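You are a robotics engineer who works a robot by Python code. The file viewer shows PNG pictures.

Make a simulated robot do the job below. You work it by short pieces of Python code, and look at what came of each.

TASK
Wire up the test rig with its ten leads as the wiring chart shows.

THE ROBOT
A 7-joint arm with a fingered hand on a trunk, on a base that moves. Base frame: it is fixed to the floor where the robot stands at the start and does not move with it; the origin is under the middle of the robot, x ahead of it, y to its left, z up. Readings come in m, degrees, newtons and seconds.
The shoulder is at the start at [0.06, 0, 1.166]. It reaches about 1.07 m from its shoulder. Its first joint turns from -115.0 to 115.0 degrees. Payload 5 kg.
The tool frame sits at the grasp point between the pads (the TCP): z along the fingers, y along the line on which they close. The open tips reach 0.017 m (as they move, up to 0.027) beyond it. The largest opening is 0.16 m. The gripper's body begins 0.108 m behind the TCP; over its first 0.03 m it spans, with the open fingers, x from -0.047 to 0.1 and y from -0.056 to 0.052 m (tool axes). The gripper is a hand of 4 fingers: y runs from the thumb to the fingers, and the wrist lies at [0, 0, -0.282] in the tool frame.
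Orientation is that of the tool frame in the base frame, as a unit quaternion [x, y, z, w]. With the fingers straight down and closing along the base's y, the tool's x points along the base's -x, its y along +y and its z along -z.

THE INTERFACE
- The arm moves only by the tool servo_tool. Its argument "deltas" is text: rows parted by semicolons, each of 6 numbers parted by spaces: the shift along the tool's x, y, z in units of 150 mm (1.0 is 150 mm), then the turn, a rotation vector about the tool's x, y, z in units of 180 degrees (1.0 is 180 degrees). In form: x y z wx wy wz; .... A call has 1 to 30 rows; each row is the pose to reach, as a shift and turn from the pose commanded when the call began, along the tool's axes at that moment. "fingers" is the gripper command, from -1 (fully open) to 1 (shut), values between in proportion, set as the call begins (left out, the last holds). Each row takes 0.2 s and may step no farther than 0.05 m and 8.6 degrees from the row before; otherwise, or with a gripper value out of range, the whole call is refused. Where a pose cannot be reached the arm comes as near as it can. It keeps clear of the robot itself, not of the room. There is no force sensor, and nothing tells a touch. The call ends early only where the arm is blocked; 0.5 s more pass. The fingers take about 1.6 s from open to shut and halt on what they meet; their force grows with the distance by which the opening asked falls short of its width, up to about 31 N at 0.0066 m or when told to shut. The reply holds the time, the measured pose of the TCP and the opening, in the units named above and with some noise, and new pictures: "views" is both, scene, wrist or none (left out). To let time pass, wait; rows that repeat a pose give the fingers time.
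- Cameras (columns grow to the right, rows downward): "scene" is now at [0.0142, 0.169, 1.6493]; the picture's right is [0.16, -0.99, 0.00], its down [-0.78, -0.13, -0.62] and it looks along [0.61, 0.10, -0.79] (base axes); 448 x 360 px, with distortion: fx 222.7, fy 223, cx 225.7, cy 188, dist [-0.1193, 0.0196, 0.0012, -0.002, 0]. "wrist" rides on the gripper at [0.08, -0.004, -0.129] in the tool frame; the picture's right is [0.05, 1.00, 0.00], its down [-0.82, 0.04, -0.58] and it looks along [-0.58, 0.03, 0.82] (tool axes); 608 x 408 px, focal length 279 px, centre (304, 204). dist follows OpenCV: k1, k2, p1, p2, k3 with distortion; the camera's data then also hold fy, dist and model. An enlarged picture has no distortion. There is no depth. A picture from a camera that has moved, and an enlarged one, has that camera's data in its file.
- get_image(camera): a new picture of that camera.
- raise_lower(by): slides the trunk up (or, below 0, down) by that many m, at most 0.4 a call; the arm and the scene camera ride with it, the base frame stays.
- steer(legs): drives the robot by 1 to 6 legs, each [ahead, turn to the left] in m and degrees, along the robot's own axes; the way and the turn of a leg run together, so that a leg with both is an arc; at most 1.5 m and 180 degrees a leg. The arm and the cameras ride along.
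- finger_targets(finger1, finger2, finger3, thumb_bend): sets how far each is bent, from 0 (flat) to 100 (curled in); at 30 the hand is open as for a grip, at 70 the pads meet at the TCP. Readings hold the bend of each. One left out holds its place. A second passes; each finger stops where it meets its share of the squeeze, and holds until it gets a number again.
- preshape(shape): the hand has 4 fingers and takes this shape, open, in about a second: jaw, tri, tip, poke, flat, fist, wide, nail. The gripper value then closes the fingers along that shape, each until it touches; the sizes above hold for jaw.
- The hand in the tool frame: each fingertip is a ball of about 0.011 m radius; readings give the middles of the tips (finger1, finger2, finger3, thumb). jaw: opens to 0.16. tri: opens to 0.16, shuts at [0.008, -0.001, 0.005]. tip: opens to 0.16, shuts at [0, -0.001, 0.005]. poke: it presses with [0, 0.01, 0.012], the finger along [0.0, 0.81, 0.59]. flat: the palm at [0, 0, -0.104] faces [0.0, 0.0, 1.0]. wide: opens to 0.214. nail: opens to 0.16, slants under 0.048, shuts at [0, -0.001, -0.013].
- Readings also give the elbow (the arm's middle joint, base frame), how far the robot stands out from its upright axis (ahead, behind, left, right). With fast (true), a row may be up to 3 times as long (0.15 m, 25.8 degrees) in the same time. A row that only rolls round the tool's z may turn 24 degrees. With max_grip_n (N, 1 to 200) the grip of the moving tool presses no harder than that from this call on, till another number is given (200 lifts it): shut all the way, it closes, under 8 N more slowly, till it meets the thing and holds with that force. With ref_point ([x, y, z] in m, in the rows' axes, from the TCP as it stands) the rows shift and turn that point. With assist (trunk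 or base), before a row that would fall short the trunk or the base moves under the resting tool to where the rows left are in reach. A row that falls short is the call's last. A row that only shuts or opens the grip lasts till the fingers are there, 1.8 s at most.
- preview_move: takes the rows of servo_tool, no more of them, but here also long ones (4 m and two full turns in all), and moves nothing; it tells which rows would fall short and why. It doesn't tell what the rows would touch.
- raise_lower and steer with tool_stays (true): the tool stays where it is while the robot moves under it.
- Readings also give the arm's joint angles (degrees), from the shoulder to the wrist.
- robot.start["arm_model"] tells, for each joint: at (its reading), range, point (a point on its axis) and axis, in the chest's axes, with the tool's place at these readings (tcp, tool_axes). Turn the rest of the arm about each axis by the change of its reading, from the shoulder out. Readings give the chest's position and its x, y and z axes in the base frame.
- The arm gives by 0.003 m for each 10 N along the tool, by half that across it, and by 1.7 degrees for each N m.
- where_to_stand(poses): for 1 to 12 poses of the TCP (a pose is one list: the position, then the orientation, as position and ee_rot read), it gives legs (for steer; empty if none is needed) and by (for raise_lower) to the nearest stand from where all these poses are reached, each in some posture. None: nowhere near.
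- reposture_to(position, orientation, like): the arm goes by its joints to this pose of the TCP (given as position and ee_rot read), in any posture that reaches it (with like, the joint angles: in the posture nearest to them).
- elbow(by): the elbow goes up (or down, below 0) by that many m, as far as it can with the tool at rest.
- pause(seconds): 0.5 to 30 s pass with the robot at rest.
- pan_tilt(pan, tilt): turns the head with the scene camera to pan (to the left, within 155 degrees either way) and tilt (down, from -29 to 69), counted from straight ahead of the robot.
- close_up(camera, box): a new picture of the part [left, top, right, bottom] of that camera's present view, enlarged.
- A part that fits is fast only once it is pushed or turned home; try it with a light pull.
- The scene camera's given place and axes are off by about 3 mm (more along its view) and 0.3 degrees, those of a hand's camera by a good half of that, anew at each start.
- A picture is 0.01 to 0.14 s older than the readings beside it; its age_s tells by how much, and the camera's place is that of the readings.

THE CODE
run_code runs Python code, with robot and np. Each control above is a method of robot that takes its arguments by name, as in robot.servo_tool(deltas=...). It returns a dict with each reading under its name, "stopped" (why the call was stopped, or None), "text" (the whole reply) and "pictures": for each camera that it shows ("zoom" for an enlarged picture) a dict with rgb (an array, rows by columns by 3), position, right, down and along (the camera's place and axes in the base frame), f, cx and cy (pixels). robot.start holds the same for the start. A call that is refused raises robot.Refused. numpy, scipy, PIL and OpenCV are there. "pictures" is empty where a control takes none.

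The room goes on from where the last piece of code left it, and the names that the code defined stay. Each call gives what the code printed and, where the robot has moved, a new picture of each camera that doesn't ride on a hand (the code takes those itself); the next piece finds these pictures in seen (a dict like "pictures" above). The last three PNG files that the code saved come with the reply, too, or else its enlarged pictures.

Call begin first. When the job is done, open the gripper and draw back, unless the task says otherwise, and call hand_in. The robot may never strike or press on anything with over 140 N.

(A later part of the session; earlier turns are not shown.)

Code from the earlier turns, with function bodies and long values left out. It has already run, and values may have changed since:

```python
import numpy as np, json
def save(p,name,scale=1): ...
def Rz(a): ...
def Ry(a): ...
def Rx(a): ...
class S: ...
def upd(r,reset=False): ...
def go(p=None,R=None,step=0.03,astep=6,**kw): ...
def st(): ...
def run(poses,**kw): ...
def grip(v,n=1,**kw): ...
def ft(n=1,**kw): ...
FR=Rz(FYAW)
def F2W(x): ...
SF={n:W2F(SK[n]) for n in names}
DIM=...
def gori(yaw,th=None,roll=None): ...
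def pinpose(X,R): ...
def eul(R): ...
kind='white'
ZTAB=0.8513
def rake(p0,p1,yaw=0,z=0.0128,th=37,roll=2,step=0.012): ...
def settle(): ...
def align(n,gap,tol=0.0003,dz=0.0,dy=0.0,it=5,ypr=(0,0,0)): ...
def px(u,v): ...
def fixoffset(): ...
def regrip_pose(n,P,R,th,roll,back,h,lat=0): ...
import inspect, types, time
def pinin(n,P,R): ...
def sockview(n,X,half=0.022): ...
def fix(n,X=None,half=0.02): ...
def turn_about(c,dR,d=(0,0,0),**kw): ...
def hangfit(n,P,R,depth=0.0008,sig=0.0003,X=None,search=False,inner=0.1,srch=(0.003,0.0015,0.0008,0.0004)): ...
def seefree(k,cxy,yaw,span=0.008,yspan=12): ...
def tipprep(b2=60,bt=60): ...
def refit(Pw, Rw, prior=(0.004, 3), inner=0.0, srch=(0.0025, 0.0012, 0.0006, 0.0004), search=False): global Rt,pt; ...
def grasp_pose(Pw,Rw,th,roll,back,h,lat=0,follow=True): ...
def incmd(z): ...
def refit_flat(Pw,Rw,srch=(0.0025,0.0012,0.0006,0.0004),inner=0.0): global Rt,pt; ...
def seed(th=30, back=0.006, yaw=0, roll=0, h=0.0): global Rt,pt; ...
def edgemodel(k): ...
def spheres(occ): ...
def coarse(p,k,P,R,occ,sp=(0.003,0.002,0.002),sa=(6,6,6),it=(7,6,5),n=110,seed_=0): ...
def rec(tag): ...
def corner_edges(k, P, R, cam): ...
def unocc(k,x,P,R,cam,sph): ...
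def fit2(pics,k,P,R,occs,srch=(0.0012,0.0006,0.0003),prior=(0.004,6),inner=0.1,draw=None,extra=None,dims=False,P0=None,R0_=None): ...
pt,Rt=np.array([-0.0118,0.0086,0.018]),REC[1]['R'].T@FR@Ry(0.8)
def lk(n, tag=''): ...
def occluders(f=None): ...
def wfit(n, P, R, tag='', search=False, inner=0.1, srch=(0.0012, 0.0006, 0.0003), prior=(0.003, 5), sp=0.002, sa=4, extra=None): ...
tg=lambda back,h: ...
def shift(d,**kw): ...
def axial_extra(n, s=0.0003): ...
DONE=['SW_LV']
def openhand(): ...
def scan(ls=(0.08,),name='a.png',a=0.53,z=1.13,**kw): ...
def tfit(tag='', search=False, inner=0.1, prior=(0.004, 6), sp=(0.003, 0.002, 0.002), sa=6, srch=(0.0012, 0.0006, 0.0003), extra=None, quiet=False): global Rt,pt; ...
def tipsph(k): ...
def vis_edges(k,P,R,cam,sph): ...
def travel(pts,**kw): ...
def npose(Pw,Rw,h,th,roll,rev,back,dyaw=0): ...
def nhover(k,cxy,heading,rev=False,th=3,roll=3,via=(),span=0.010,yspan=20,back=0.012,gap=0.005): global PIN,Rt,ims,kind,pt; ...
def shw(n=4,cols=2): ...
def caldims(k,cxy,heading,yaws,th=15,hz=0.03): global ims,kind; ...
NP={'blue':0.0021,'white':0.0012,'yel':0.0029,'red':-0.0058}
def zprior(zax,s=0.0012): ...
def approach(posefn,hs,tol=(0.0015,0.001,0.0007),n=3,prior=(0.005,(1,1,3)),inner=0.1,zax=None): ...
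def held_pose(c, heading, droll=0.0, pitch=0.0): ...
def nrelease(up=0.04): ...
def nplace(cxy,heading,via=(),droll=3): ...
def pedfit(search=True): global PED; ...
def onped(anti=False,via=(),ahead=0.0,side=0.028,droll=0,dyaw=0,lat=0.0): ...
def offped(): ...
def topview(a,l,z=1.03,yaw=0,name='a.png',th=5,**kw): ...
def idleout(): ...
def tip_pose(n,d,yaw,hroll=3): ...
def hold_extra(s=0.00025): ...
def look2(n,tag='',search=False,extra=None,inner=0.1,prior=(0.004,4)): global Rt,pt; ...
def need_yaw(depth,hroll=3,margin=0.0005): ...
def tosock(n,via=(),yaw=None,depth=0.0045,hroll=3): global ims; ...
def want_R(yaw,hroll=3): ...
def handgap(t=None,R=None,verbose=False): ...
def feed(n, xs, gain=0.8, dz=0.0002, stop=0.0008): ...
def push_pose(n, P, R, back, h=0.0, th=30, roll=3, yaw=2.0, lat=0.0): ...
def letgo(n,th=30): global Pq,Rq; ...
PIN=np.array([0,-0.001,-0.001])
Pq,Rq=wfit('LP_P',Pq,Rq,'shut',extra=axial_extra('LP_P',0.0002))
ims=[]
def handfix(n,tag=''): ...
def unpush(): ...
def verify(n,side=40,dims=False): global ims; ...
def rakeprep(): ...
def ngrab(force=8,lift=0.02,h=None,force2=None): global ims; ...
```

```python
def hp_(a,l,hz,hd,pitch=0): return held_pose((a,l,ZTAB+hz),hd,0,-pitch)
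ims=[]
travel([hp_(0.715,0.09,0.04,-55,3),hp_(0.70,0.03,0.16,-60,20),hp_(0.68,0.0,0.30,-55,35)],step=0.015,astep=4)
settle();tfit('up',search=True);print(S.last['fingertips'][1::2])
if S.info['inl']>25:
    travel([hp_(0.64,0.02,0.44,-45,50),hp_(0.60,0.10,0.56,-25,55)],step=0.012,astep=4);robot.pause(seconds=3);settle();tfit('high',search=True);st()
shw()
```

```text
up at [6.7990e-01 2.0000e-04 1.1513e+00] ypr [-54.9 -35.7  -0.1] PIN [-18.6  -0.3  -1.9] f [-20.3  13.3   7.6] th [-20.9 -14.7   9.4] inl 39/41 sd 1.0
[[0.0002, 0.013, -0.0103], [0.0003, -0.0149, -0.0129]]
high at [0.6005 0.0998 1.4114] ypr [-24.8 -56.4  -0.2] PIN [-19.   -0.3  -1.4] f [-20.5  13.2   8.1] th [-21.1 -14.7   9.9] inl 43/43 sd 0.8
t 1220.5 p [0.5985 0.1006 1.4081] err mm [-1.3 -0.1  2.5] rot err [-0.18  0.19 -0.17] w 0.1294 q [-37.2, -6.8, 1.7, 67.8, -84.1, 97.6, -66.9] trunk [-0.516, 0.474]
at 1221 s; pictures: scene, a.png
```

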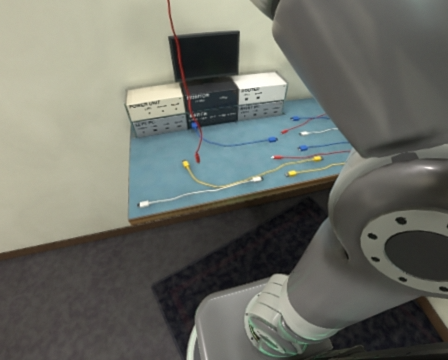

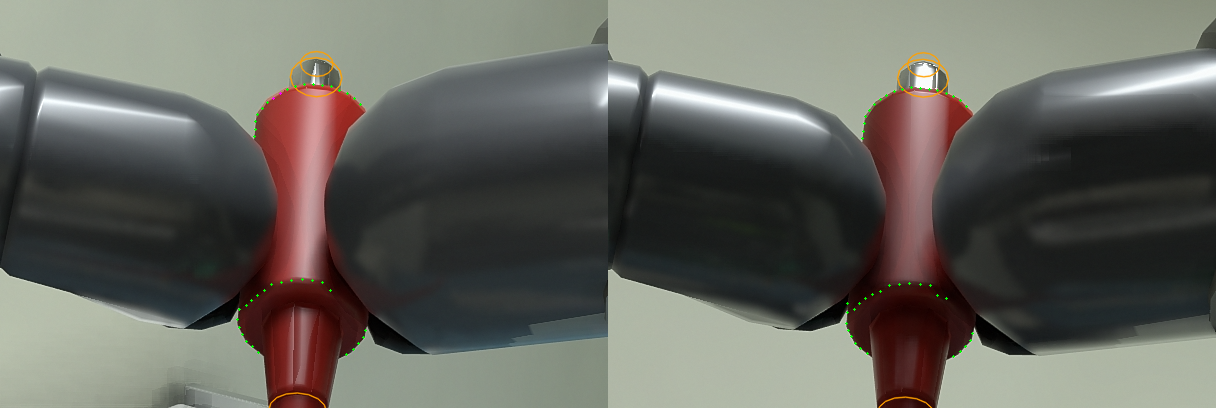

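```python
travel([hp_(0.585,0.16,0.54,-20,55),hp_(0.585,0.165,0.50,-20,55),hp_(0.585,0.25,0.44,-10,55),hp_(0.63,0.275,0.35,0,45),hp_(0.72,0.275,0.21,0,30),hp_(0.775,0.27,0.09,0,12)],step=0.012,astep=4)
S.pit=2.0
tosock('LP_P',yaw=0.5);shw();save(S.w,'w.png')
```

```text
yaw 0.5
arrive tip [-15.54   0.44   1.  ] ypr [ 0.5 -2.   1.5] PIN [-18.2  -0.3  -2.4] lag [-0.7  0.4 -1. ] gap 15.6 inl 39/43 sd 0.8 N 21
near tip [-4.7  -0.85  2.04] ypr [ 0.5 -2.1  1.5] PIN [-18.1  -0.3  -2.4] lag [ 0.3 -0.8  1.2] gap 4.9 inl 41/43 sd 0.8 N 19
h [-1.4 -2.4 -2.4]
at 1238 s; pictures: scene, a.png, w.png
```

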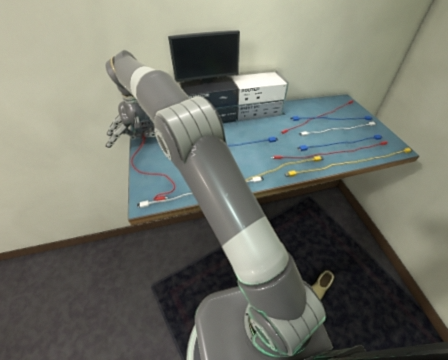

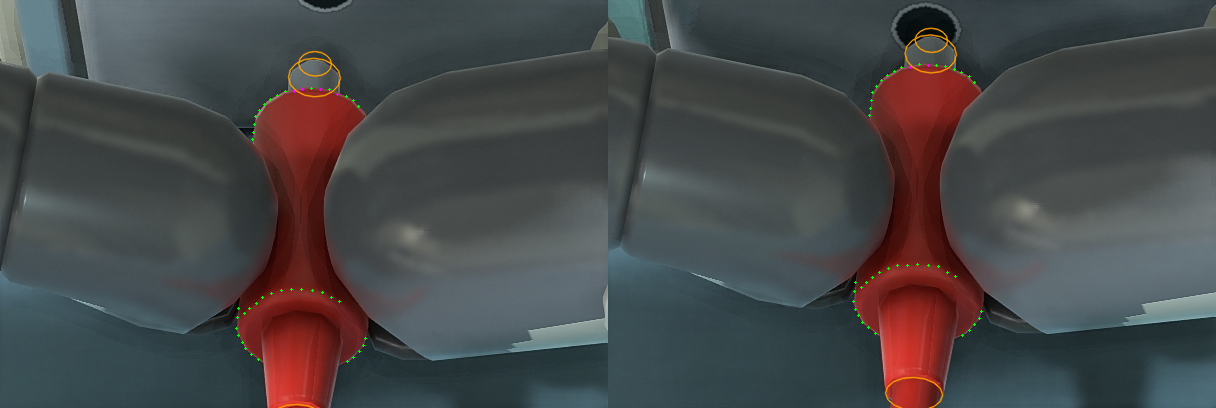

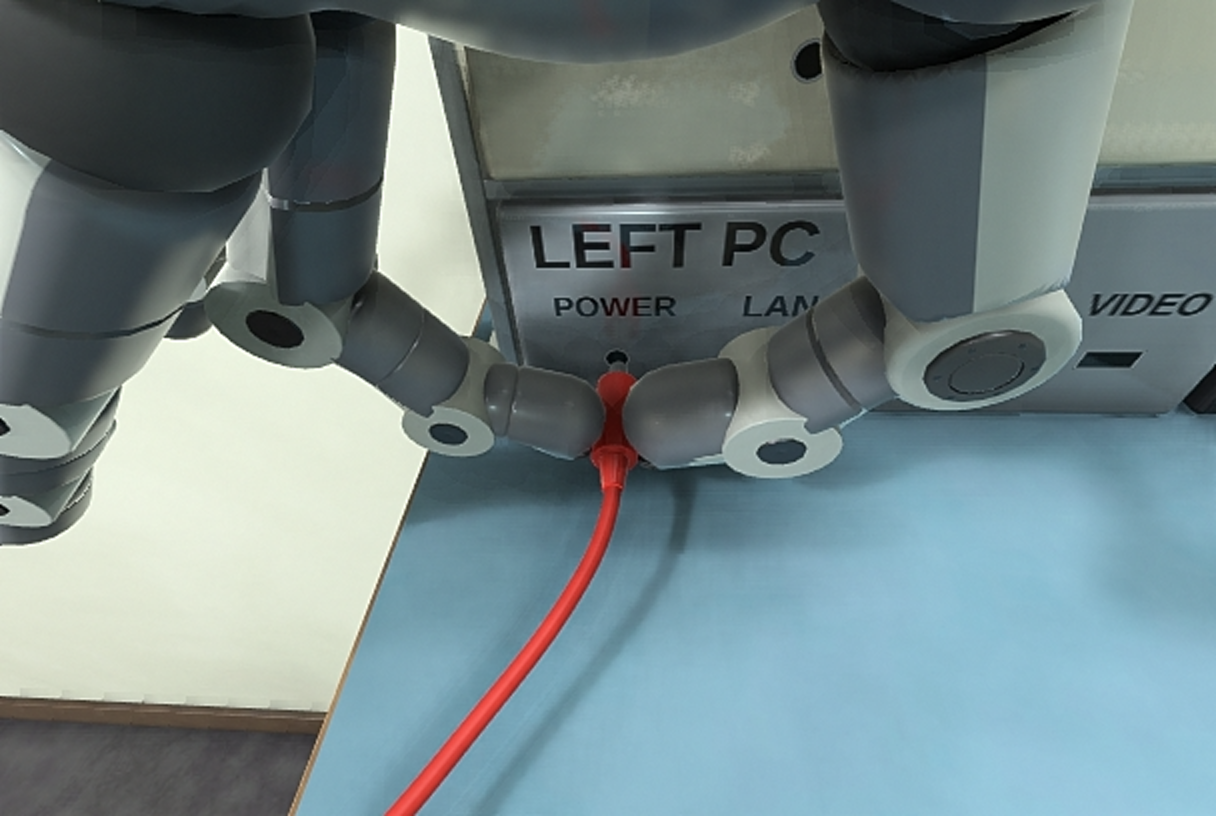

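```python
def stage1(n,depth=0.0052,maxlag=0.0027,slip=0.0008,mingap=-0.0012):
    global ims
    ims=[];fixoffset()
    for k in range(4):
        go(*tip_pose(n,(-0.003,0,0.0003),S.yaw,S.hroll),step=0.003,astep=2);tip,ang=look2(n,'line',extra=hold_extra())
        if abs(tip[1])<0.0007 and abs(tip[2]-0.0003)<0.0007: break
        fixoffset()
    fixoffset();x0=S.pin[0];ims=ims[-1:]
    for k in range(12):
        if tip[0]<0.0012: e=np.array([min(0.0018,max(0.0012,0.0006-tip[0])),-0.7*tip[1],0.7*(0.0002-tip[2])])
        else: e=np.array([0.0013,0,0])
        go(S.p+FR@e,step=0.002);tip,ang=look2(n,'in%d'%k,extra=hold_extra(0.0004))
        if S.info['inl']<0.7*S.info['n']: tip,ang=look2(n,' again',search=True,extra=hold_extra(0.0004))
        if tip[0]>=depth: print('deep enough');break
        if S.pin[0]-x0>slip: print('slides');break
        if S.lag[0]<-maxlag: print('force');break
        if S.gap<mingap: print('hand at the face');break
    ok=tip[0]>0.0028 and abs(tip[1])<0.0008 and abs(tip[2])<0.0012
    print('stage 1',ok);return ok
def behind(n,th=30,yaw=2.0,roll=3,h=-0.0005):
    global Pq,Rq,PIN
    PIN=np.array([0,-0.0018,-0.001]);S.pp=dict(th=th,yaw=yaw,roll=roll)
    go(*push_pose(n,Pq,Rq,0.0085,0.003,**S.pp),step=0.004,astep=3)
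    Pq,Rq=wfit(n,Pq,Rq,'behind',extra=axial_extra(n,0.0002));fixoffset()
    go(*push_pose(n,Pq,Rq,0.0075,h,**S.pp),step=0.003,astep=3);q=handfix(n,'placed')
    e=Pq+Rq@[-DIM[kind]['L']-0.0075,0,h]-q
    if abs(e[1:]).max()>0.0009: shift([0,e[1],e[2]])
    grip(0.985,2,max_grip_n=12);idleout()
def pushhome(n,maxlag=0.0055,h=0.0):
    q=handfix(n,'start');l0=S.lag[0];S.p=S.p+FR@np.array([min(0,max(l0,-0.001)),0,0])*0;last=q[0]
    for k in range(10):
        shift([0.002,np.clip(-q[1]*0.5,-0.001,0.001),np.clip((h-q[2])*0.5,-0.0012,0.0012)]);q=handfix(n,'p%d'%k)
        if S.lag[0]-l0<-maxlag+0.001 and q[0]-last<0.0005: print('bottomed');break
        if S.lag[0]<-0.008: print('force');break
        if q[0]>-DIM[kind]['L']-0.001 or S.gap<-0.002: print('limit');break
        last=q[0]
S.pit=4.5
if stage1('LP_P'):
    letgo('LP_P');behind('LP_P');pushhome('LP_P');keep=ims[-1:];unpush();verify('LP_P',0);ims=keep+ims
shw()
```

```text
line tip [-3.76 -0.33  0.7 ] ypr [ 0.6 -4.5  1.4] PIN [-18.2  -0.3  -2.4] lag [-0.8 -0.3  0.4] gap 8.5 inl 42/44 sd 0.2 N 19
in0 tip [-2.01 -0.46  0.52] ypr [ 0.6 -4.5  1.4] PIN [-18.1  -0.3  -2.4] lag [-0.  -0.4  0.2] gap 6.6 inl 42/44 sd 0.4 N 18
in1 tip [-0.72  0.41  0.29] ypr [ 0.6 -4.6  1.4] PIN [-18.1  -0.3  -2.4] lag [-0.5  0.2  0.2] gap 5.5 inl 42/44 sd 0.4 N 17
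in2 tip [ 0.96 -0.06  0.54] ypr [ 0.4 -5.   1.4] PIN [-18.1  -0.3  -2.4] lag [-0.1  0.1  0.2] gap 3.7 inl 43/45 sd 0.4 N 16
in3 tip [ 1.87 -0.08  0.56] ypr [ 0.4 -5.   1.4] PIN [-18.1  -0.3  -2.4] lag [-0.4  0.1  0.5] gap 2.8 inl 43/45 sd 0.3 N 16
in4 tip [ 2.12 -0.07  0.58] ypr [ 0.4 -5.   1.4] PIN [-18.1  -0.3  -2.4] lag [-1.4  0.1  0.5] gap 2.5 inl 42/44 sd 0.4 N 16
in5 tip [ 3.4  -0.07  0.62] ypr [ 0.3 -5.4  1.4] PIN [-18.1  -0.3  -2.5] lag [-1.4  0.1  0.3] gap 1.1 inl 45/45 sd 0.3 N 16
in6 tip [ 3.84 -0.04  0.7 ] ypr [ 0.8 -7.9  1.3] PIN [-16.7  -0.2  -2.5] lag [-0.6 -0.  -0.7] gap -1.1 inl 44/45 sd 0.3 N 16
slides
stage 1 True
let go tip [ 4.28 -0.06  0.43] ypr [ 0.  -7.6  1.4] PIN [-16.7   0.6  -2.5] lag [ 0.1  1.1 -0.3] f3 -12.4 inl 85/95 sd 0.3 N 16
behind tip [ 4.22 -0.08  0.24] ypr [ 0.1 -6.6  1.4] PIN [-33.3  -0.5   2.6] lag [ 1.7 -0.6 -0.7] f3 18.0 inl 90/94 sd 0.3 N 18
placed PIN [-39.8  -0.1  -4.3] lag [-0.1  0.   0.2] gap 32.0 [[0.0003, 0.0177, -0.0104], [0.0002, -0.0205, -0.0134]]
start PIN [-39.9  -0.1  -4.2] lag [-0.2  0.   1.3] gap 32.4 [[0.0001, 0.0088, -0.013], [-0.0001, -0.0113, -0.0139]]
p0 PIN [-38.5   0.7  -3.3] lag [-0.8  0.8  1.1] gap 31.0 [[0.0001, 0.0088, -0.013], [-0.0001, -0.0113, -0.0139]]
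p1 PIN [-36.2  -0.8  -1.9] lag [-0.5 -0.3  1.2] gap 28.7 [[0.0001, 0.0088, -0.013], [-0.0001, -0.0113, -0.0139]]
p2 PIN [-34.3   0.1  -1.3] lag [-0.6  0.2  0.8] gap 26.9 [[0.0001, 0.0088, -0.013], [-0.0001, -0.0113, -0.0139]]
p3 PIN [-32.8  -0.7  -0.1] lag [-1.  -0.6  1.4] gap 25.3 [[0.0001, 0.0088, -0.013], [-0.0001, -0.0113, -0.0139]]
p4 PIN [-30.8   0.   -0. ] lag [-1.1 -0.2  1.4] gap 23.3 [[0.0001, 0.0088, -0.013], [-0.0001, -0.0113, -0.0139]]
p5 PIN [-29.    0.3  -0. ] lag [-1.3  0.1  1.4] gap 21.5 [[0.0001, 0.0088, -0.013], [-0.0001, -0.0113, -0.0139]]
p6 PIN [-27.   -0.2   0.6] lag [-1.3 -0.2  2. ] gap 19.5 [[0.0001, 0.0088, -0.013], [-0.0001, -0.0113, -0.0139]]
limit
locate n 16 rms 0.86 [-0.01  1.15 -0.77] [ 0.04  0.01 -0.12]
LP_P shoulder [-5.71  0.47 -1.  ] [-3.3 -7.5  0.2] {'n': 90, 'inl': 88, 'rms': 0.026, 'sd': 0.32}
at 1266 s; pictures: scene, a.png
```

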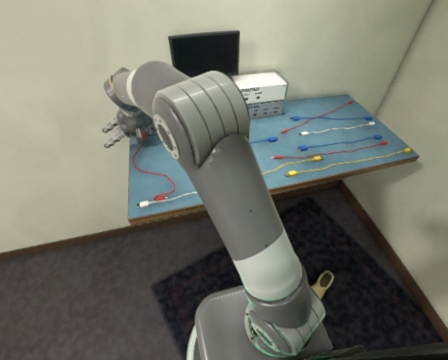

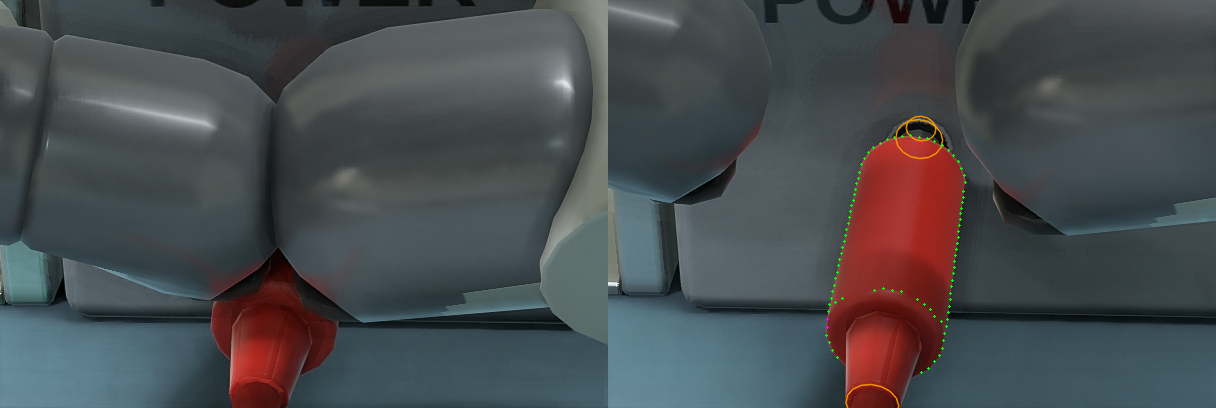

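```python
def behind(n,th=33,yaw=1.5,roll=5,h=0.0,force=22,back=0.009):
    global Pq,Rq,PIN
    S.pp=dict(th=th,yaw=yaw,roll=roll)
    if S.last['shape']!='tip':
        go(F2W(SF[n]+[-0.055,0,0.035]),FR@gori(yaw,th,roll),step=0.008,astep=4)
        upd(robot.preshape(shape='tip'))
    grip(0.80,2,max_grip_n=200);PIN=np.array([0,0.0,0.0055])
    go(*push_pose(n,Pq,Rq,back+0.002,0.012,**S.pp),step=0.006,astep=3)
    Pq,Rq=wfit(n,Pq,Rq,'behind',extra=axial_extra(n,0.0002),search=True,sp=0.0015,sa=(1,4,4));fixoffset()
    want=Pq+Rq@[-DIM[kind]['L']-back,0,h]
    go(*pinpose(F2W(SF[n]+want),S.R),step=0.004);q=handfix(n,'placed')
    if abs((want-q)[1:]).max()>0.001: shift([0,*(want-q)[1:]])
    grip(1.0,2,max_grip_n=force);idleout()
def pushhome(n,maxlag=0.0045,h=0.0):
    q=handfix(n,'start');l0=np.clip(S.lag[0],-0.001,0.001);last=q[0]
    for k in range(11):
        shift([0.002,np.clip(-q[1]*0.5,-0.001,0.001),np.clip((h-q[2])*0.5,-0.0012,0.0012)]);q=handfix(n,'p%d'%k)
        if S.lag[0]-l0<-maxlag and q[0]-last<0.0005: print('bottomed');break
        if S.lag[0]<-0.008: print('force');break
        if q[0]>-DIM[kind]['L']-0.002 or S.gap<-0.002: print('limit');break
        last=q[0]
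ims=[]
Pq,Rq=np.array([-0.0057,0.0005,-0.001]),Rz(-3.3)@Ry(-7.5)
behind('LP_P');pushhome('LP_P');keep=[ims[2],ims[-3],ims[-1]];unpush();verify('LP_P',0);ims=keep+ims
shw()
```

```text
behind tip [ 3.71 -0.09  0.36] ypr [-3.3 -7.7 -0. ] PIN [-37.1  -0.   13.8] lag [-1.2  0.6  0.3] f3 29.3 inl 82/84 sd 0.4 N 22
placed PIN [-42.5   1.2  -4.8] lag [-1.  -1.4  0.9] gap 28.2 [[-0.0004, 0.0179, 0.0048], [0.0002, -0.0209, 0.006]]
start PIN [-42.1   2.3  -6.1] lag [-0.6 -1.6  0.5] gap 28.7 [[-0.0001, 0.0094, 0.0061], [0.0, -0.0128, 0.0046]]
p0 PIN [-41.9   2.3  -5.7] lag [-2.4 -0.5 -0.2] gap 28.4 [[-0.0001, 0.0094, 0.0061], [0.0, -0.0128, 0.0046]]
p1 PIN [-41.1   2.4  -3.7] lag [-3.6  0.5  0.6] gap 27.7 [[-0.0001, 0.0094, 0.0061], [0.0, -0.0128, 0.0046]]
p2 PIN [-39.2   1.3  -1.1] lag [-3.7  0.4  2. ] gap 25.9 [[-0.0001, 0.0094, 0.0061], [0.0, -0.0128, 0.0046]]
p3 PIN [-36.5  -0.   -0.8] lag [-3.  -0.2  1.7] gap 23.2 [[-0.0001, 0.0094, 0.0061], [0.0, -0.0128, 0.0046]]
p4 PIN [-35.4   0.6  -1.6] lag [-3.9  0.3  0.5] gap 22.0 [[-0.0001, 0.0094, 0.0061], [0.0, -0.0128, 0.0046]]
p5 PIN [-35.    0.2  -1.3] lag [-5.5  0.3  0.1] gap 21.8 [[-0.0001, 0.0094, 0.0061], [-0.0004, -0.0116, 0.0039]]
bottomed
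locate n 27 rms 0.84 [ 1.25  0.46 -0.87] [ 0.18 -0.01 -0.07]
LP_P shoulder [-0.08 -0.02  0.28] [0.1 0.9 0. ] {'n': 94, 'inl': 92, 'rms': 0.026, 'sd': 0.35}
at 1289 s; pictures: scene, a.png
```

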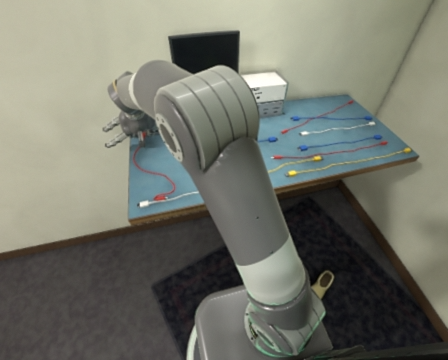

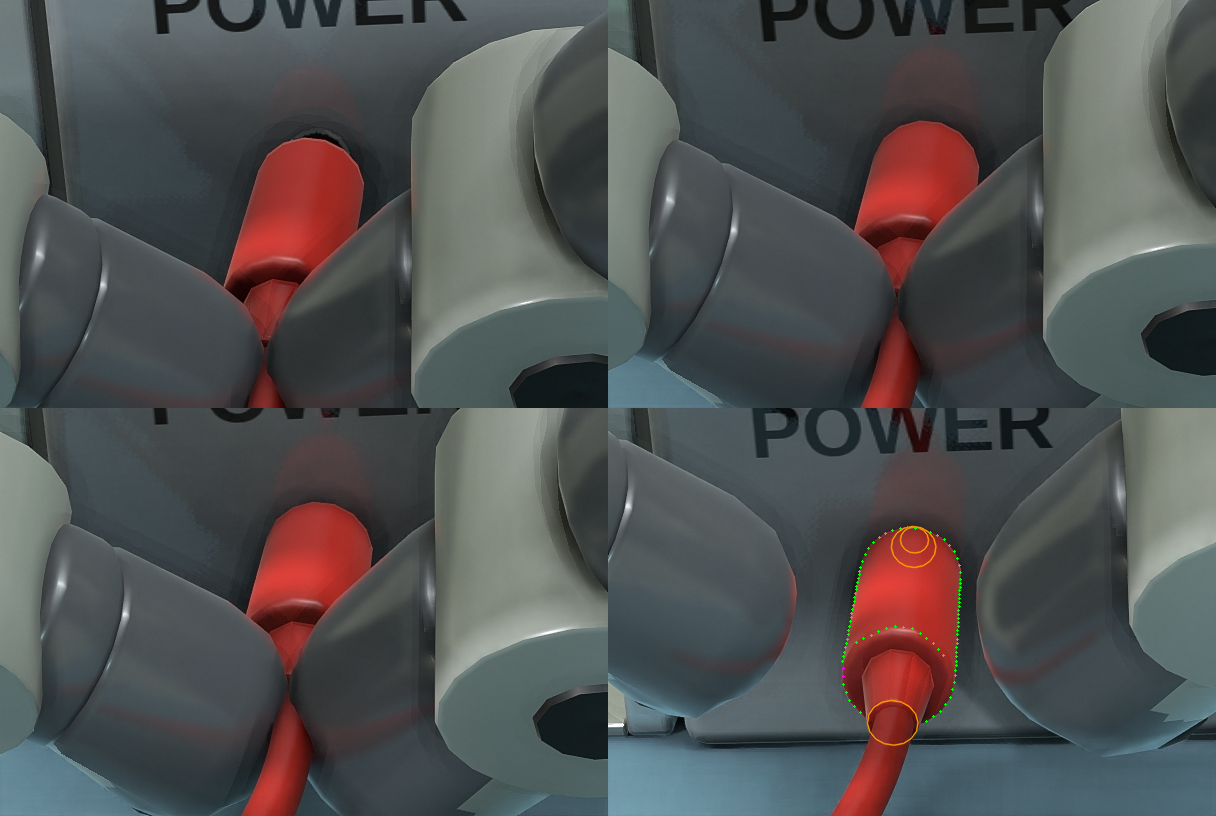

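```python
DONE.append('LP_P')
go(S.p+[-0.05,0,0.05])
topview(0.53,0.10,1.10,name='b.png',arange=(0.45,0.88),lrange=(0.36,-0.4),res=0.0008);
nhover('yel',(0.641,0.131),8,th=32,roll=4.5,back=0.007)
ngrab(force=8,force2=15);shw()
```

```text
seen at [0.6394 0.129  0.8579] ypr [12.6  0.3 -0.1] PIN [-14.9   0.8  36.1] f [-19.2  21.2  47.5] th [-23.4 -21.   44.7] inl 94/106 sd 0.3
h 11.9 off [ 1.3  0.5 -0.9] read [ 0.7  0.  -1.4] ypr [12.7 -0.1  0. ] z 6.2 inl 97/107
h 2.9 off [-0.9 -0.4 -0.4] read [ 0.6 -0.2 -2.2] ypr [12.8 -0.3 -0. ] z 5.7 inl 97/108
shut 0.0074 [[0.0001, 0.0132, -0.0115], [0.0004, -0.0184, -0.013]]
lifted at [0.6406 0.1294 0.8779] ypr [18.8 -1.6  3.6] PIN [-19.    0.3   4. ] f [-21.9  14.3  12.8] th [-27.3 -16.6  13.9] inl 45/49 sd 0.7
[0.0, 73.0, 3.0, 59.0] [[-0.0006, 0.0129, -0.0107], [0.0004, -0.0184, -0.013]]
at 1307 s; pictures: scene, b.png, a.png
```

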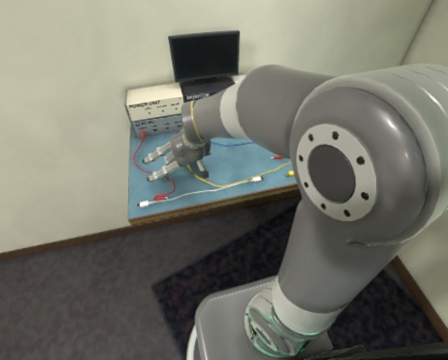

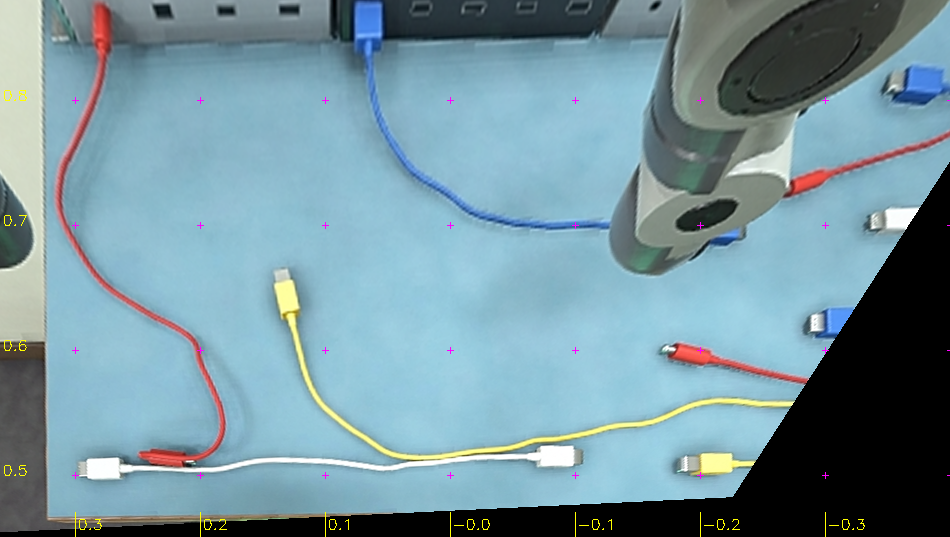

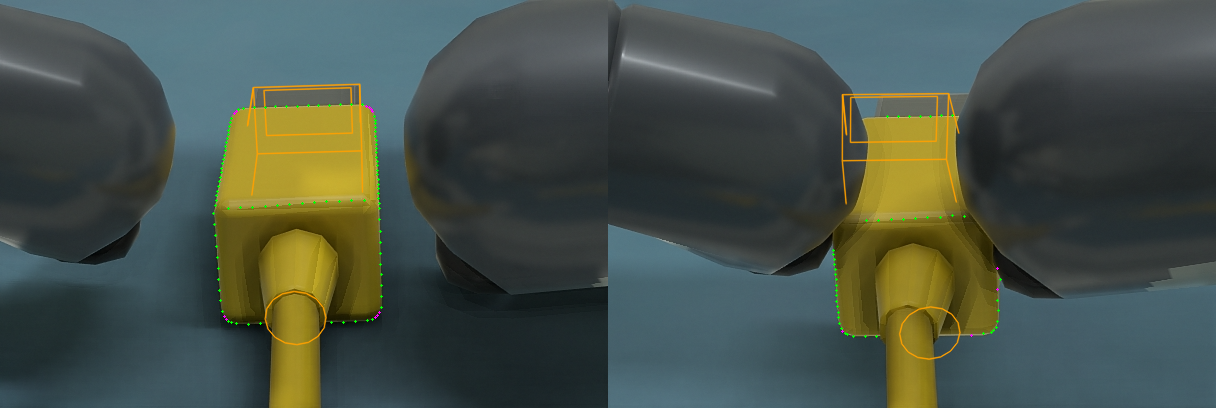

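```python
def ray_hits_body(k,o,x):
    D=DIM[k];d=x-o
    if k=='red':
        t=np.linspace(0.6,0.995,60)[None,:,None];q=o+t*d[:,None]
        return ((q[...,0]<0.0002)&(q[...,0]>-D['L']-0.0002)&(np.hypot(q[...,1],q[...,2])<D['W']/2+0.0003)).any(1)
    lo=np.array([-D['L'],-D['W']/2,-D['H']/2])-0.0001;hi=np.array([0,D['W']/2,D['H']/2])+0.0001
    with np.errstate(divide='ignore',invalid='ignore'): t1=(lo-o)/d;t2=(hi-o)/d
    tn=np.minimum(t1,t2).max(1);tf=np.maximum(t1,t2).min(1);return (tn<tf)&(tn<0.998)
def aux_edges(k,P,R,cam,sph):
    D=DIM[k];o=R.T@(cam-P);X=[];N=[]
    u=o.copy();u[0]=0;d=np.linalg.norm(u);u/=d;side=np.cross([1,0,0],u)
    for s in(-1,1):
        for t in np.linspace(0.0015,0.008,9):
            r=0.00352-(0.00352-0.00255)*t/0.009;X.append([-D['L']-t,0,0]+s*side*r);N.append(s*side)
        if k=='red':
            for t in np.linspace(0.001,0.007,8): X.append([t,0,0]+s*side*0.0027);N.append(s*side)
        else:
            for t in np.linspace(0.001,D['T']-0.0025,9):
                x=np.array([t,s*(D['w']/2-0.00008),D['h']/2-0.0003])
                if s*o[1]<D['w']/2+0.004: X.append(x);N.append([0,s,0])
    X=np.array(X,float);N=np.array(N,float);ok=~ray_hits_body(k,o,X)
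    if len(sph):
        C=(sph[:,:3]-P)@R;dd=X-o;t=np.clip(dd@(C-o).T/(dd*dd).sum(1)[:,None],0,1)
        ok&=(np.linalg.norm(o+t[...,None]*dd[:,None]-C,axis=2)>sph[:,3]).all(1)
    return P+X[ok]@R.T,N[ok]@R.T
src=inspect.getsource(fit2)
src=src.replace("            if inner==0: X,N,sil=X[sil],N[sil],sil[sil]\n","            if inner==0: X,N,sil=X[sil],N[sil],sil[sil]\n            xa,na=aux_edges(k,P,R,p['position'],sph);aux=np.r_[np.zeros(len(X),bool),np.ones(len(xa),bool)];X=np.r_[X,xa];N=np.r_[N,na];sil=np.r_[sil,np.zeros(len(xa),bool)]\n")
src=src.replace("a=np.where(sil[:,None],np.linalg.norm(g[...,:3],axis=2),gi)","a=np.where((sil|aux)[:,None],np.linalg.norm(g[...,:3],axis=2),gi)")
src=src.replace("mpp[j]*(1 if sil[j] else inner)","mpp[j]*(1 if sil[j] else 0.4 if aux[j] else inner)")
FIT2SRC=src;exec(src)
src=inspect.getsource(coarse)
src=src.replace("            if len(X)<5: return 1e3\n","            if len(X)<5: return 1e3\n            xa,na=aux_edges(k,Pn,Rn,p['position'],sph);X=np.r_[X,xa];N=np.r_[N,na];sil=np.r_[sil,np.zeros(len(xa),bool)]\n")
COARSESRC=src;exec(src)
ims=[];t0=time.time()
Rt=gori(0,32,2.5).T;tfit('refit',search=True,sa=(4,4,2),prior=(0.004,(5,5,3)));print(eul(gori(0,32,0)@Rt).round(1),time.time()-t0)
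save(S.dr,'a.png',2)
```

```text
refit at [0.6407 0.1286 0.8779] ypr [12.2 -1.2  0. ] PIN [-18.9   0.1   4. ] f [-23.4  13.   13.6] th [-25.2 -18.3  12.7] inl 66/70 sd 0.6
[-0.5 -1.2 -4.5] 5.378228664398193
at 1307 s; pictures: a.png
```

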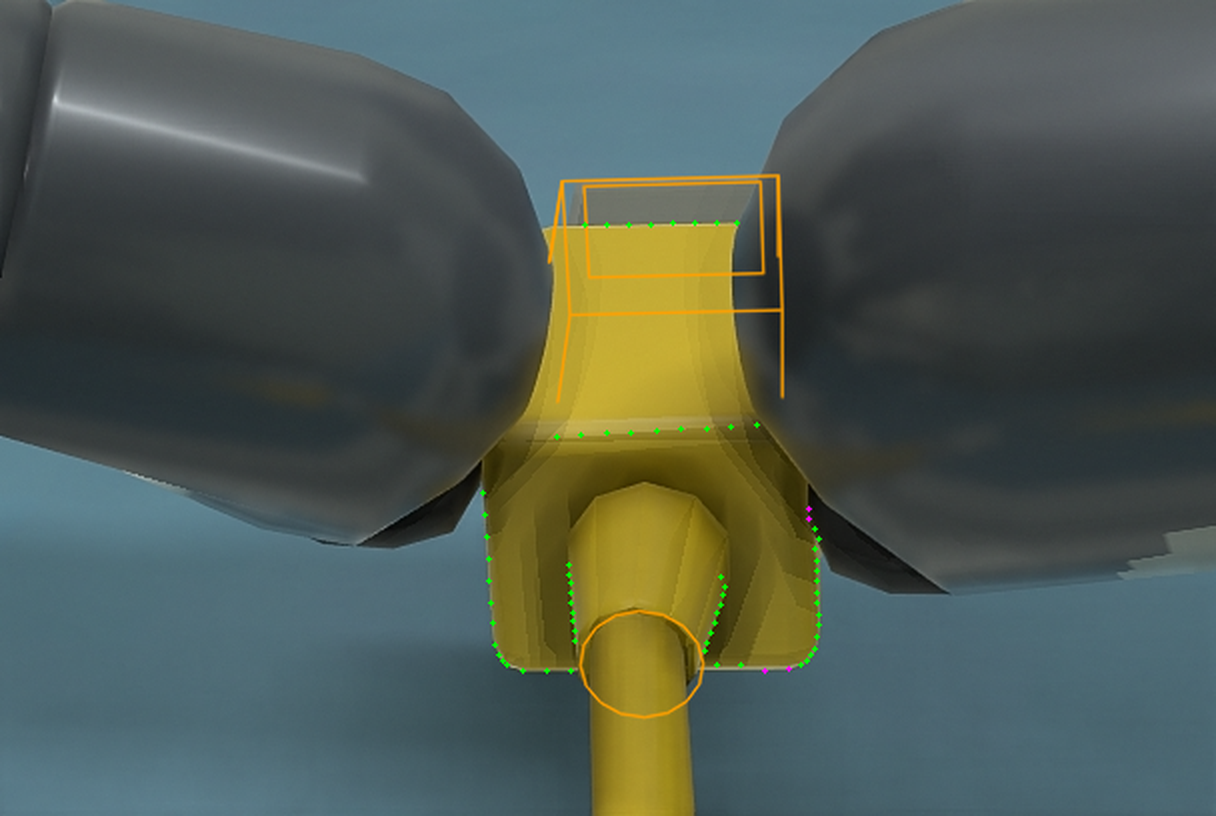

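```python
def need_yaw(n,depth,hroll=3,margin=0.0003):
    best=(-1,0)
    for y in np.arange(0,8.1,0.5):
        g=handgap(*tip_pose(n,(depth,0,0),y,hroll))
        if g>margin: return y
        best=max(best,(g,y))
    print('gap only',round(best[0]*1e3,1));return best[1]
def tosock(n,via=(),yaw=None,depth=0.0055,hroll=3,pit=1.5):
    global ims
    ims=[];S.hs=[(Rt.T@(PIN-pt))[2]];S.hroll=hroll;S.pit=pit
    S.yaw=need_yaw(n,depth,hroll) if yaw is None else yaw
    tg=tip_pose(n,(-0.014,0,0.001),S.yaw,hroll)
    travel(list(via)+[(tg[0]+[-0.025,0,0.02],tg[1]),tg],step=0.015,astep=4)
    look2(n,'arrive',search=True);S.hs.append(S.pin[2]);fixoffset()
    S.yaw=need_yaw(n,depth,hroll) if yaw is None else yaw
    go(*tip_pose(n,(-0.006,0,0.0008),S.yaw,hroll),step=0.004,astep=2)
    tip,ang=look2(n,'near');S.hs.append(S.pin[2]);S.h0=np.mean(S.hs);print('h',(np.array(S.hs)*1e3).round(1),'yaw',S.yaw)
tosock('LP_L',via=[hp_(0.63,0.16,0.15,10,10),hp_(0.61,0.215,0.33,10,25),hp_(0.70,0.225,0.20,5,18),hp_(0.77,0.225,0.09,3,8)],depth=0.007)
keep=ims[-1:]
ok=stage1('LP_L',depth=0.007);ims=keep+ims[-3:];shw()
```

```text
PREVIEW would fall short: row 2 (row 2: the arm would meet the robot's body; short by 0.078 m and 6.0 degrees; another posture of the arm reaches the last pose; with assist the robot looks for a place from which the rows are in reach)
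Traceback (most recent call last):
  File "code168", line 19, in <module>
    tosock('LP_L',via=[hp_(0.63,0.16,0.15,10,10),hp_(0.61,0.215,0.33,10,25),hp_(0.70,0.225,0.20,5,18),hp_(0.77,0.225,0.09,3,8)],depth=0.007)
    ~~~~~~^^^^^^^^^^^^^^^^^^^^^^^^^^^^^^^^^^^^^^^^^^^^^^^^^^^^^^^^^^^^^^^^^^^^^^^^^^^^^^^^^^^^^^^^^^^^^^^^^^^^^^^^^^^^^^^^^^^^^^^^^^^^^^^^^^
  File "code168", line 14, in tosock
    travel(list(via)+[(tg[0]+[-0.025,0,0.02],tg[1]),tg],step=0.015,astep=4)
    ~~~~~~^^^^^^^^^^^^^^^^^^^^^^^^^^^^^^^^^^^^^^^^^^^^^^^^^^^^^^^^^^^^^^^^^
  File "code139", line 23, in travel
    if not safe(pts): raise RuntimeError('not in reach')
                      ^^^^^^^^^^^^^^^^^^^^^^^^^^^^^^^^^^
RuntimeError: not in reach
at 1307 s; pictures: scene
```

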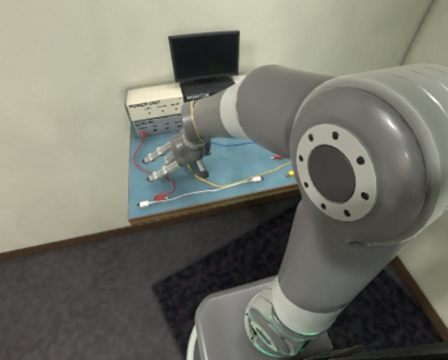

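```python
tosock('LP_L',via=[hp_(0.64,0.16,0.15,10,0),hp_(0.63,0.215,0.31,10,3),hp_(0.71,0.225,0.19,5,3),hp_(0.77,0.225,0.09,3,2)],depth=0.007)
keep=ims[-1:]
ok=stage1('LP_L',depth=0.007);ims=keep+ims[-3:];shw()
```

```text
arrive tip [-13.51   1.12   0.77] ypr [-0.9 -4.3  0.2] PIN [-19.6   0.    4.2] lag [-0.3  1.6 -1.6] gap 38.4 inl 62/65 sd 0.6 N 24
near tip [-5.65 -0.64  0.71] ypr [-0.5 -1.8 -0.2] PIN [-19.7  -0.    4.3] lag [ 0.3 -0.5 -0.1] gap 27.2 inl 61/66 sd 0.6 N 19
h [4.  4.2 4.3] yaw 0.0
line tip [-3.53  0.2   0.6 ] ypr [ 0.  -1.6 -0. ] PIN [-19.5   0.    4.2] lag [-0.4  0.2  0.2] gap 25.6 inl 62/66 sd 0.3 N 19
in0 tip [-1.59 -0.23 -0.48] ypr [-0.1 -1.9 -0.3] PIN [-19.5  -0.    4.3] lag [ 0.2 -0.3 -0.9] gap 23.6 inl 64/66 sd 0.4 N 18
in1 tip [ 0.51 -0.65  0.21] ypr [-0.  -1.6 -0.2] PIN [-19.5   0.    4.2] lag [ 0.5 -0.9 -0.6] gap 21.4 inl 62/65 sd 0.4 N 15
in2 tip [2.15 0.21 0.21] ypr [-0.5 -2.  -0.7] PIN [-19.3  -0.    4.3] lag [ 1.  -0.2 -0.7] gap 19.7 inl 58/65 sd 0.4 N 16
in3 tip [2.97 0.51 0.11] ypr [-0.9 -1.8 -1.1] PIN [-19.5  -0.1   4.3] lag [ 0.4  0.4 -0.7] gap 18.9 inl 58/66 sd 0.4 N 16
in4 tip [3.16 0.72 0.16] ypr [-0.6  0.5 -1.7] PIN [-19.2  -0.1   4.3] lag [-0.2  0.4  0.6] gap 18.2 inl 53/66 sd 0.5 N 17
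in5 tip [3.74 0.58 0.3 ] ypr [-0.7  0.4 -2.4] PIN [-18.7  -0.1   4. ] lag [-0.5  0.4  0.4] gap 17.3 inl 59/66 sd 0.4 N 17
slides
stage 1 True
at 1326 s; pictures: scene, a.png
```

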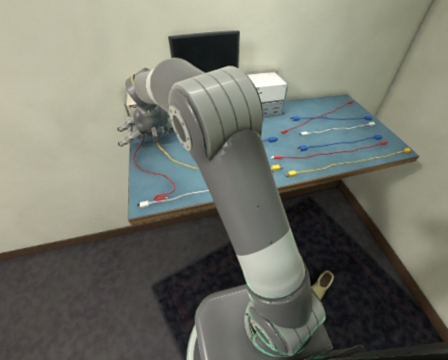

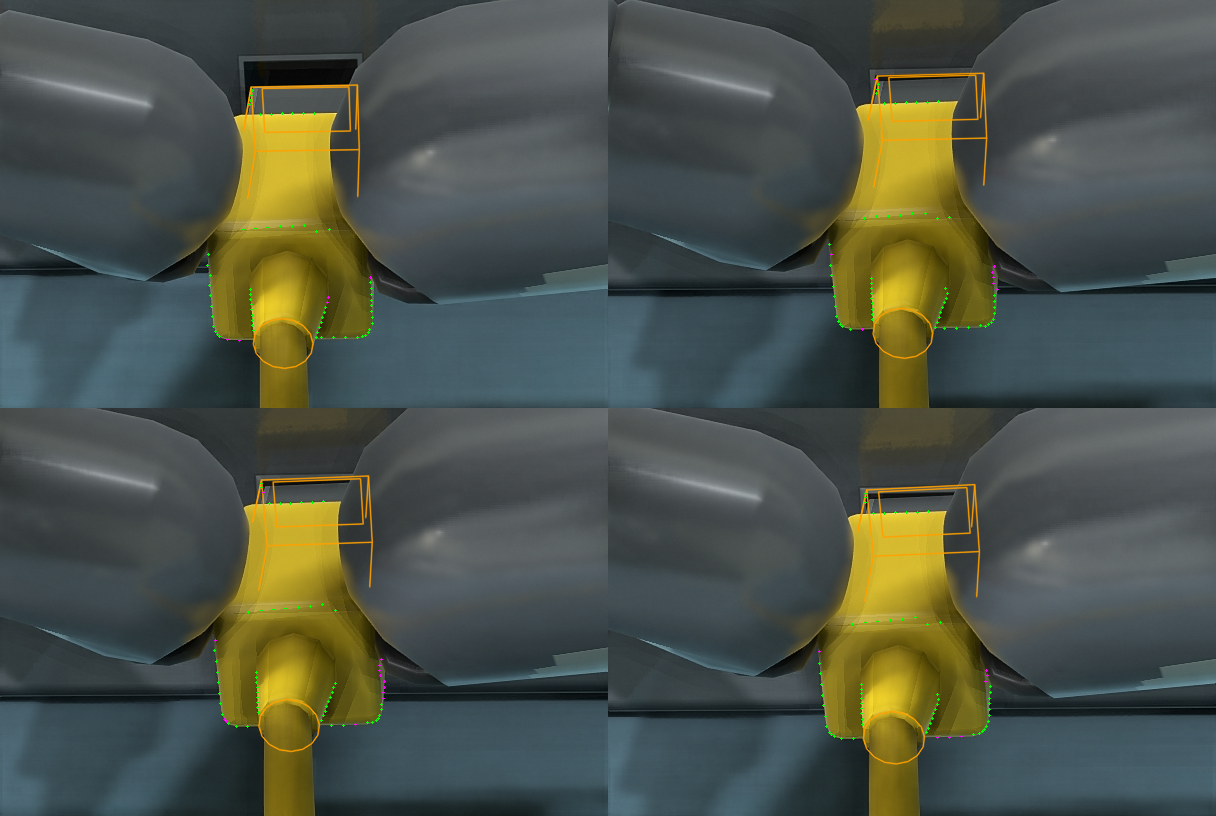

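```python
ims=[];x0=S.pin[0]
for k in range(3):
    go(S.p+FR@np.array([0.0013,0,0]),step=0.002);tip,ang=look2('LP_L','in',extra=hold_extra(0.0006))
    if S.pin[0]-x0>0.0012 or S.lag[0]<-0.002: break
def finish(n,**kw):
    global ims
    ims=[];letgo(n);keep=ims[-1:]
    if Pq[0]+DIM[kind]['T']<0.0015 or abs(Pq[2])>0.004 or S.info['inl']<0.6*S.info['n']: print('not in?');shw();return False
    behind(n,**kw);keep+=ims[-1:];pushhome(n);keep+=ims[-1:];unpush();P=verify(n,0);ims=keep+ims;shw()
    if P[0]>-0.0011: DONE.append(n);print('DONE',len(DONE))
    return P[0]>-0.0011
finish('LP_L')
```

```text
in tip [3.29 0.37 0.52] ypr [-1.   0.9 -1.6] PIN [-17.2  -0.    4.1] lag [-0.6  0.3  1. ] gap 16.2 inl 59/68 sd 0.5 N 17
let go tip [ 3.73 -0.15  0.2 ] ypr [ 1.4 -0.1 -2.7] PIN [-17.4   1.8   4.8] lag [-0.2  0.2  0.1] f3 5.1 inl 114/120 sd 0.4 N 17
behind tip [4.26 0.03 0.04] ypr [ 1.6 -0.2 -1.9] PIN [-34.8   0.5  11.5] lag [ 0.2  0.6 -0.8] f3 28.3 inl 96/101 sd 0.5 N 27
placed PIN [-40.7  -1.9   0.4] lag [ 0.6 -0.6  0.5] gap 27.0 [[0.0005, 0.0182, 0.008], [-0.0005, -0.0197, 0.0038]]
start PIN [-41.1  -1.8   0.6] lag [ 0.2 -0.6  0.8] gap 26.7 [[-0.0004, 0.0104, 0.0075], [-0.0009, -0.0127, 0.0049]]
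p0 PIN [-38.9  -1.5  -0.3] lag [ 0.4 -1.2  0.2] gap 24.6 [[-0.0004, 0.0104, 0.0075], [-0.0009, -0.0127, 0.0049]]
p1 PIN [-37.9  -0.1  -0.2] lag [-0.6 -0.5  0.1] gap 23.6 [[-0.0004, 0.0104, 0.0075], [-0.0009, -0.0127, 0.0049]]
p2 PIN [-36.7  -0.3  -0.2] lag [-1.4 -0.8  0. ] gap 22.4 [[-0.0004, 0.0104, 0.0075], [-0.0009, -0.0127, 0.0049]]
p3 PIN [-35.7  -0.5   0.9] lag [-2.4 -1.1  1.1] gap 21.4 [[-0.0004, 0.0104, 0.0075], [-0.0009, -0.0127, 0.0049]]
p4 PIN [-35.6  -0.2   0.8] lag [-4.3 -1.1  1.4] gap 21.3 [[-0.0004, 0.0104, 0.0075], [-0.0009, -0.0127, 0.0049]]
bottomed
locate n 31 rms 0.76 [-0.57  0.21 -0.49] [ 0.08  0.05 -0.03]
LP_L shoulder [-3.94  0.06  0.21] [ 0.2 -0.  -2. ] {'n': 123, 'inl': 117, 'rms': 0.039, 'sd': 0.4}
at 1355 s; pictures: scene, a.png
```

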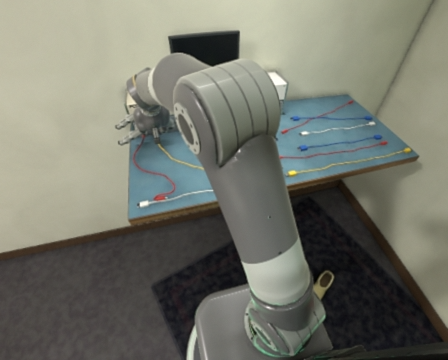

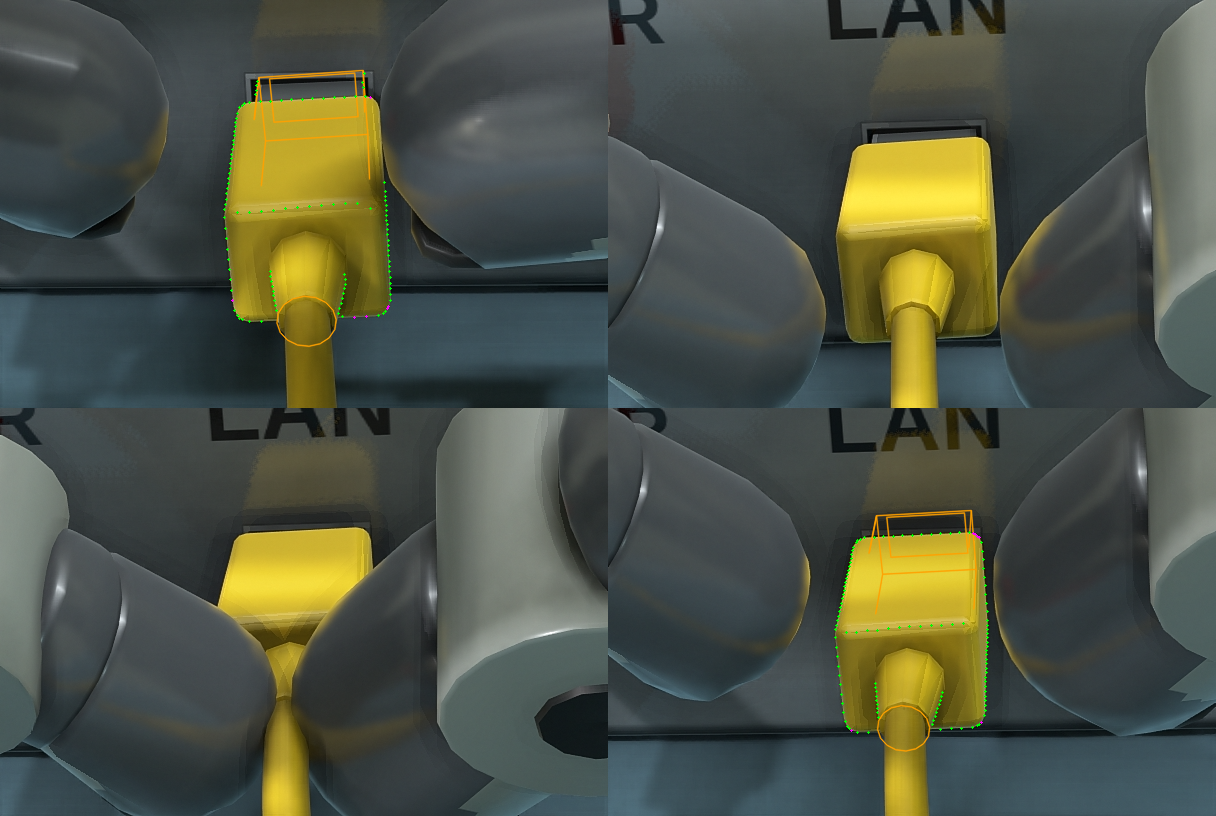

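```python
ims=[]
Pq,Rq=np.array([-0.0039,0,0.0002]),Rx(-2)
behind('LP_L');pushhome('LP_L',maxlag=0.0075);keep=ims[-2:];unpush();P=verify('LP_L',40,dims=True);ims=keep+ims;shw()
```

```text
behind tip [8.94 0.03 0.18] ypr [ 0.2  0.1 -2. ] PIN [-32.3  -1.   13.1] lag [ 2.1 -0.6  1.2] f3 21.1 inl 113/124 sd 0.4 N 27
placed PIN [-38.   -0.4   1. ] lag [-1.4 -0.3  0.7] gap 24.7 [[-0.0001, 0.0199, 0.0058], [-0.0001, -0.021, 0.004]]
start PIN [-38.3  -0.4   0.9] lag [-1.7 -0.3  0.7] gap 25.1 [[0.0001, 0.0102, 0.0061], [-0.0001, -0.0139, 0.0041]]
p0 PIN [-37.9   0.9   0.9] lag [-3.2  0.8  1.1] gap 24.7 [[0.0001, 0.0102, 0.0061], [-0.0001, -0.0139, 0.0041]]
p1 PIN [-37.2   0.5  -0.1] lag [-4.6  0.8  0.5] gap 24.4 [[0.0001, 0.0102, 0.0061], [0.0002, -0.0129, 0.004]]
p2 PIN [-35.3  -0.9   0.8] lag [-4.6 -0.3  1.4] gap 22.4 [[0.0001, 0.0102, 0.0061], [0.0002, -0.0129, 0.004]]
p3 PIN [-33.3   0.   -0. ] lag [-4.6  0.1  0.9] gap 20.4 [[0.0001, 0.0102, 0.0061], [0.0002, -0.0129, 0.004]]
p4 PIN [-32.8   0.3  -0.3] lag [-6.2  0.4  0.6] gap 20.0 [[0.0001, 0.0102, 0.0061], [0.0002, -0.0129, 0.004]]
p5 PIN [-32.3   0.3  -0.4] lag [-7.7  0.6  0.4] gap 19.4 [[0.0001, 0.0102, 0.0061], [0.0002, -0.0129, 0.004]]
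p6 PIN [-31.7   0.3  -0.1] lag [-9.1  0.7  0.5] gap 18.9 [[0.0001, 0.0102, 0.0061], [0.0002, -0.0129, 0.004]]
force
locate n 30 rms 0.76 [-0.98  1.27 -0.57] [ 0.07  0.   -0.01]
locate n 46 rms 0.86 [-1.06 -0.16 -0.76] [ 0.01  0.02 -0.05]
LP_L shoulder [-0.3   0.12  0.09] [ 0.1 -0.5 -1.3] {'n': 271, 'inl': 230, 'rms': 0.046, 'sd': 0.08, 'D': [23.58, 14.84, 12.51]}
at 1376 s; pictures: scene, a.png
```

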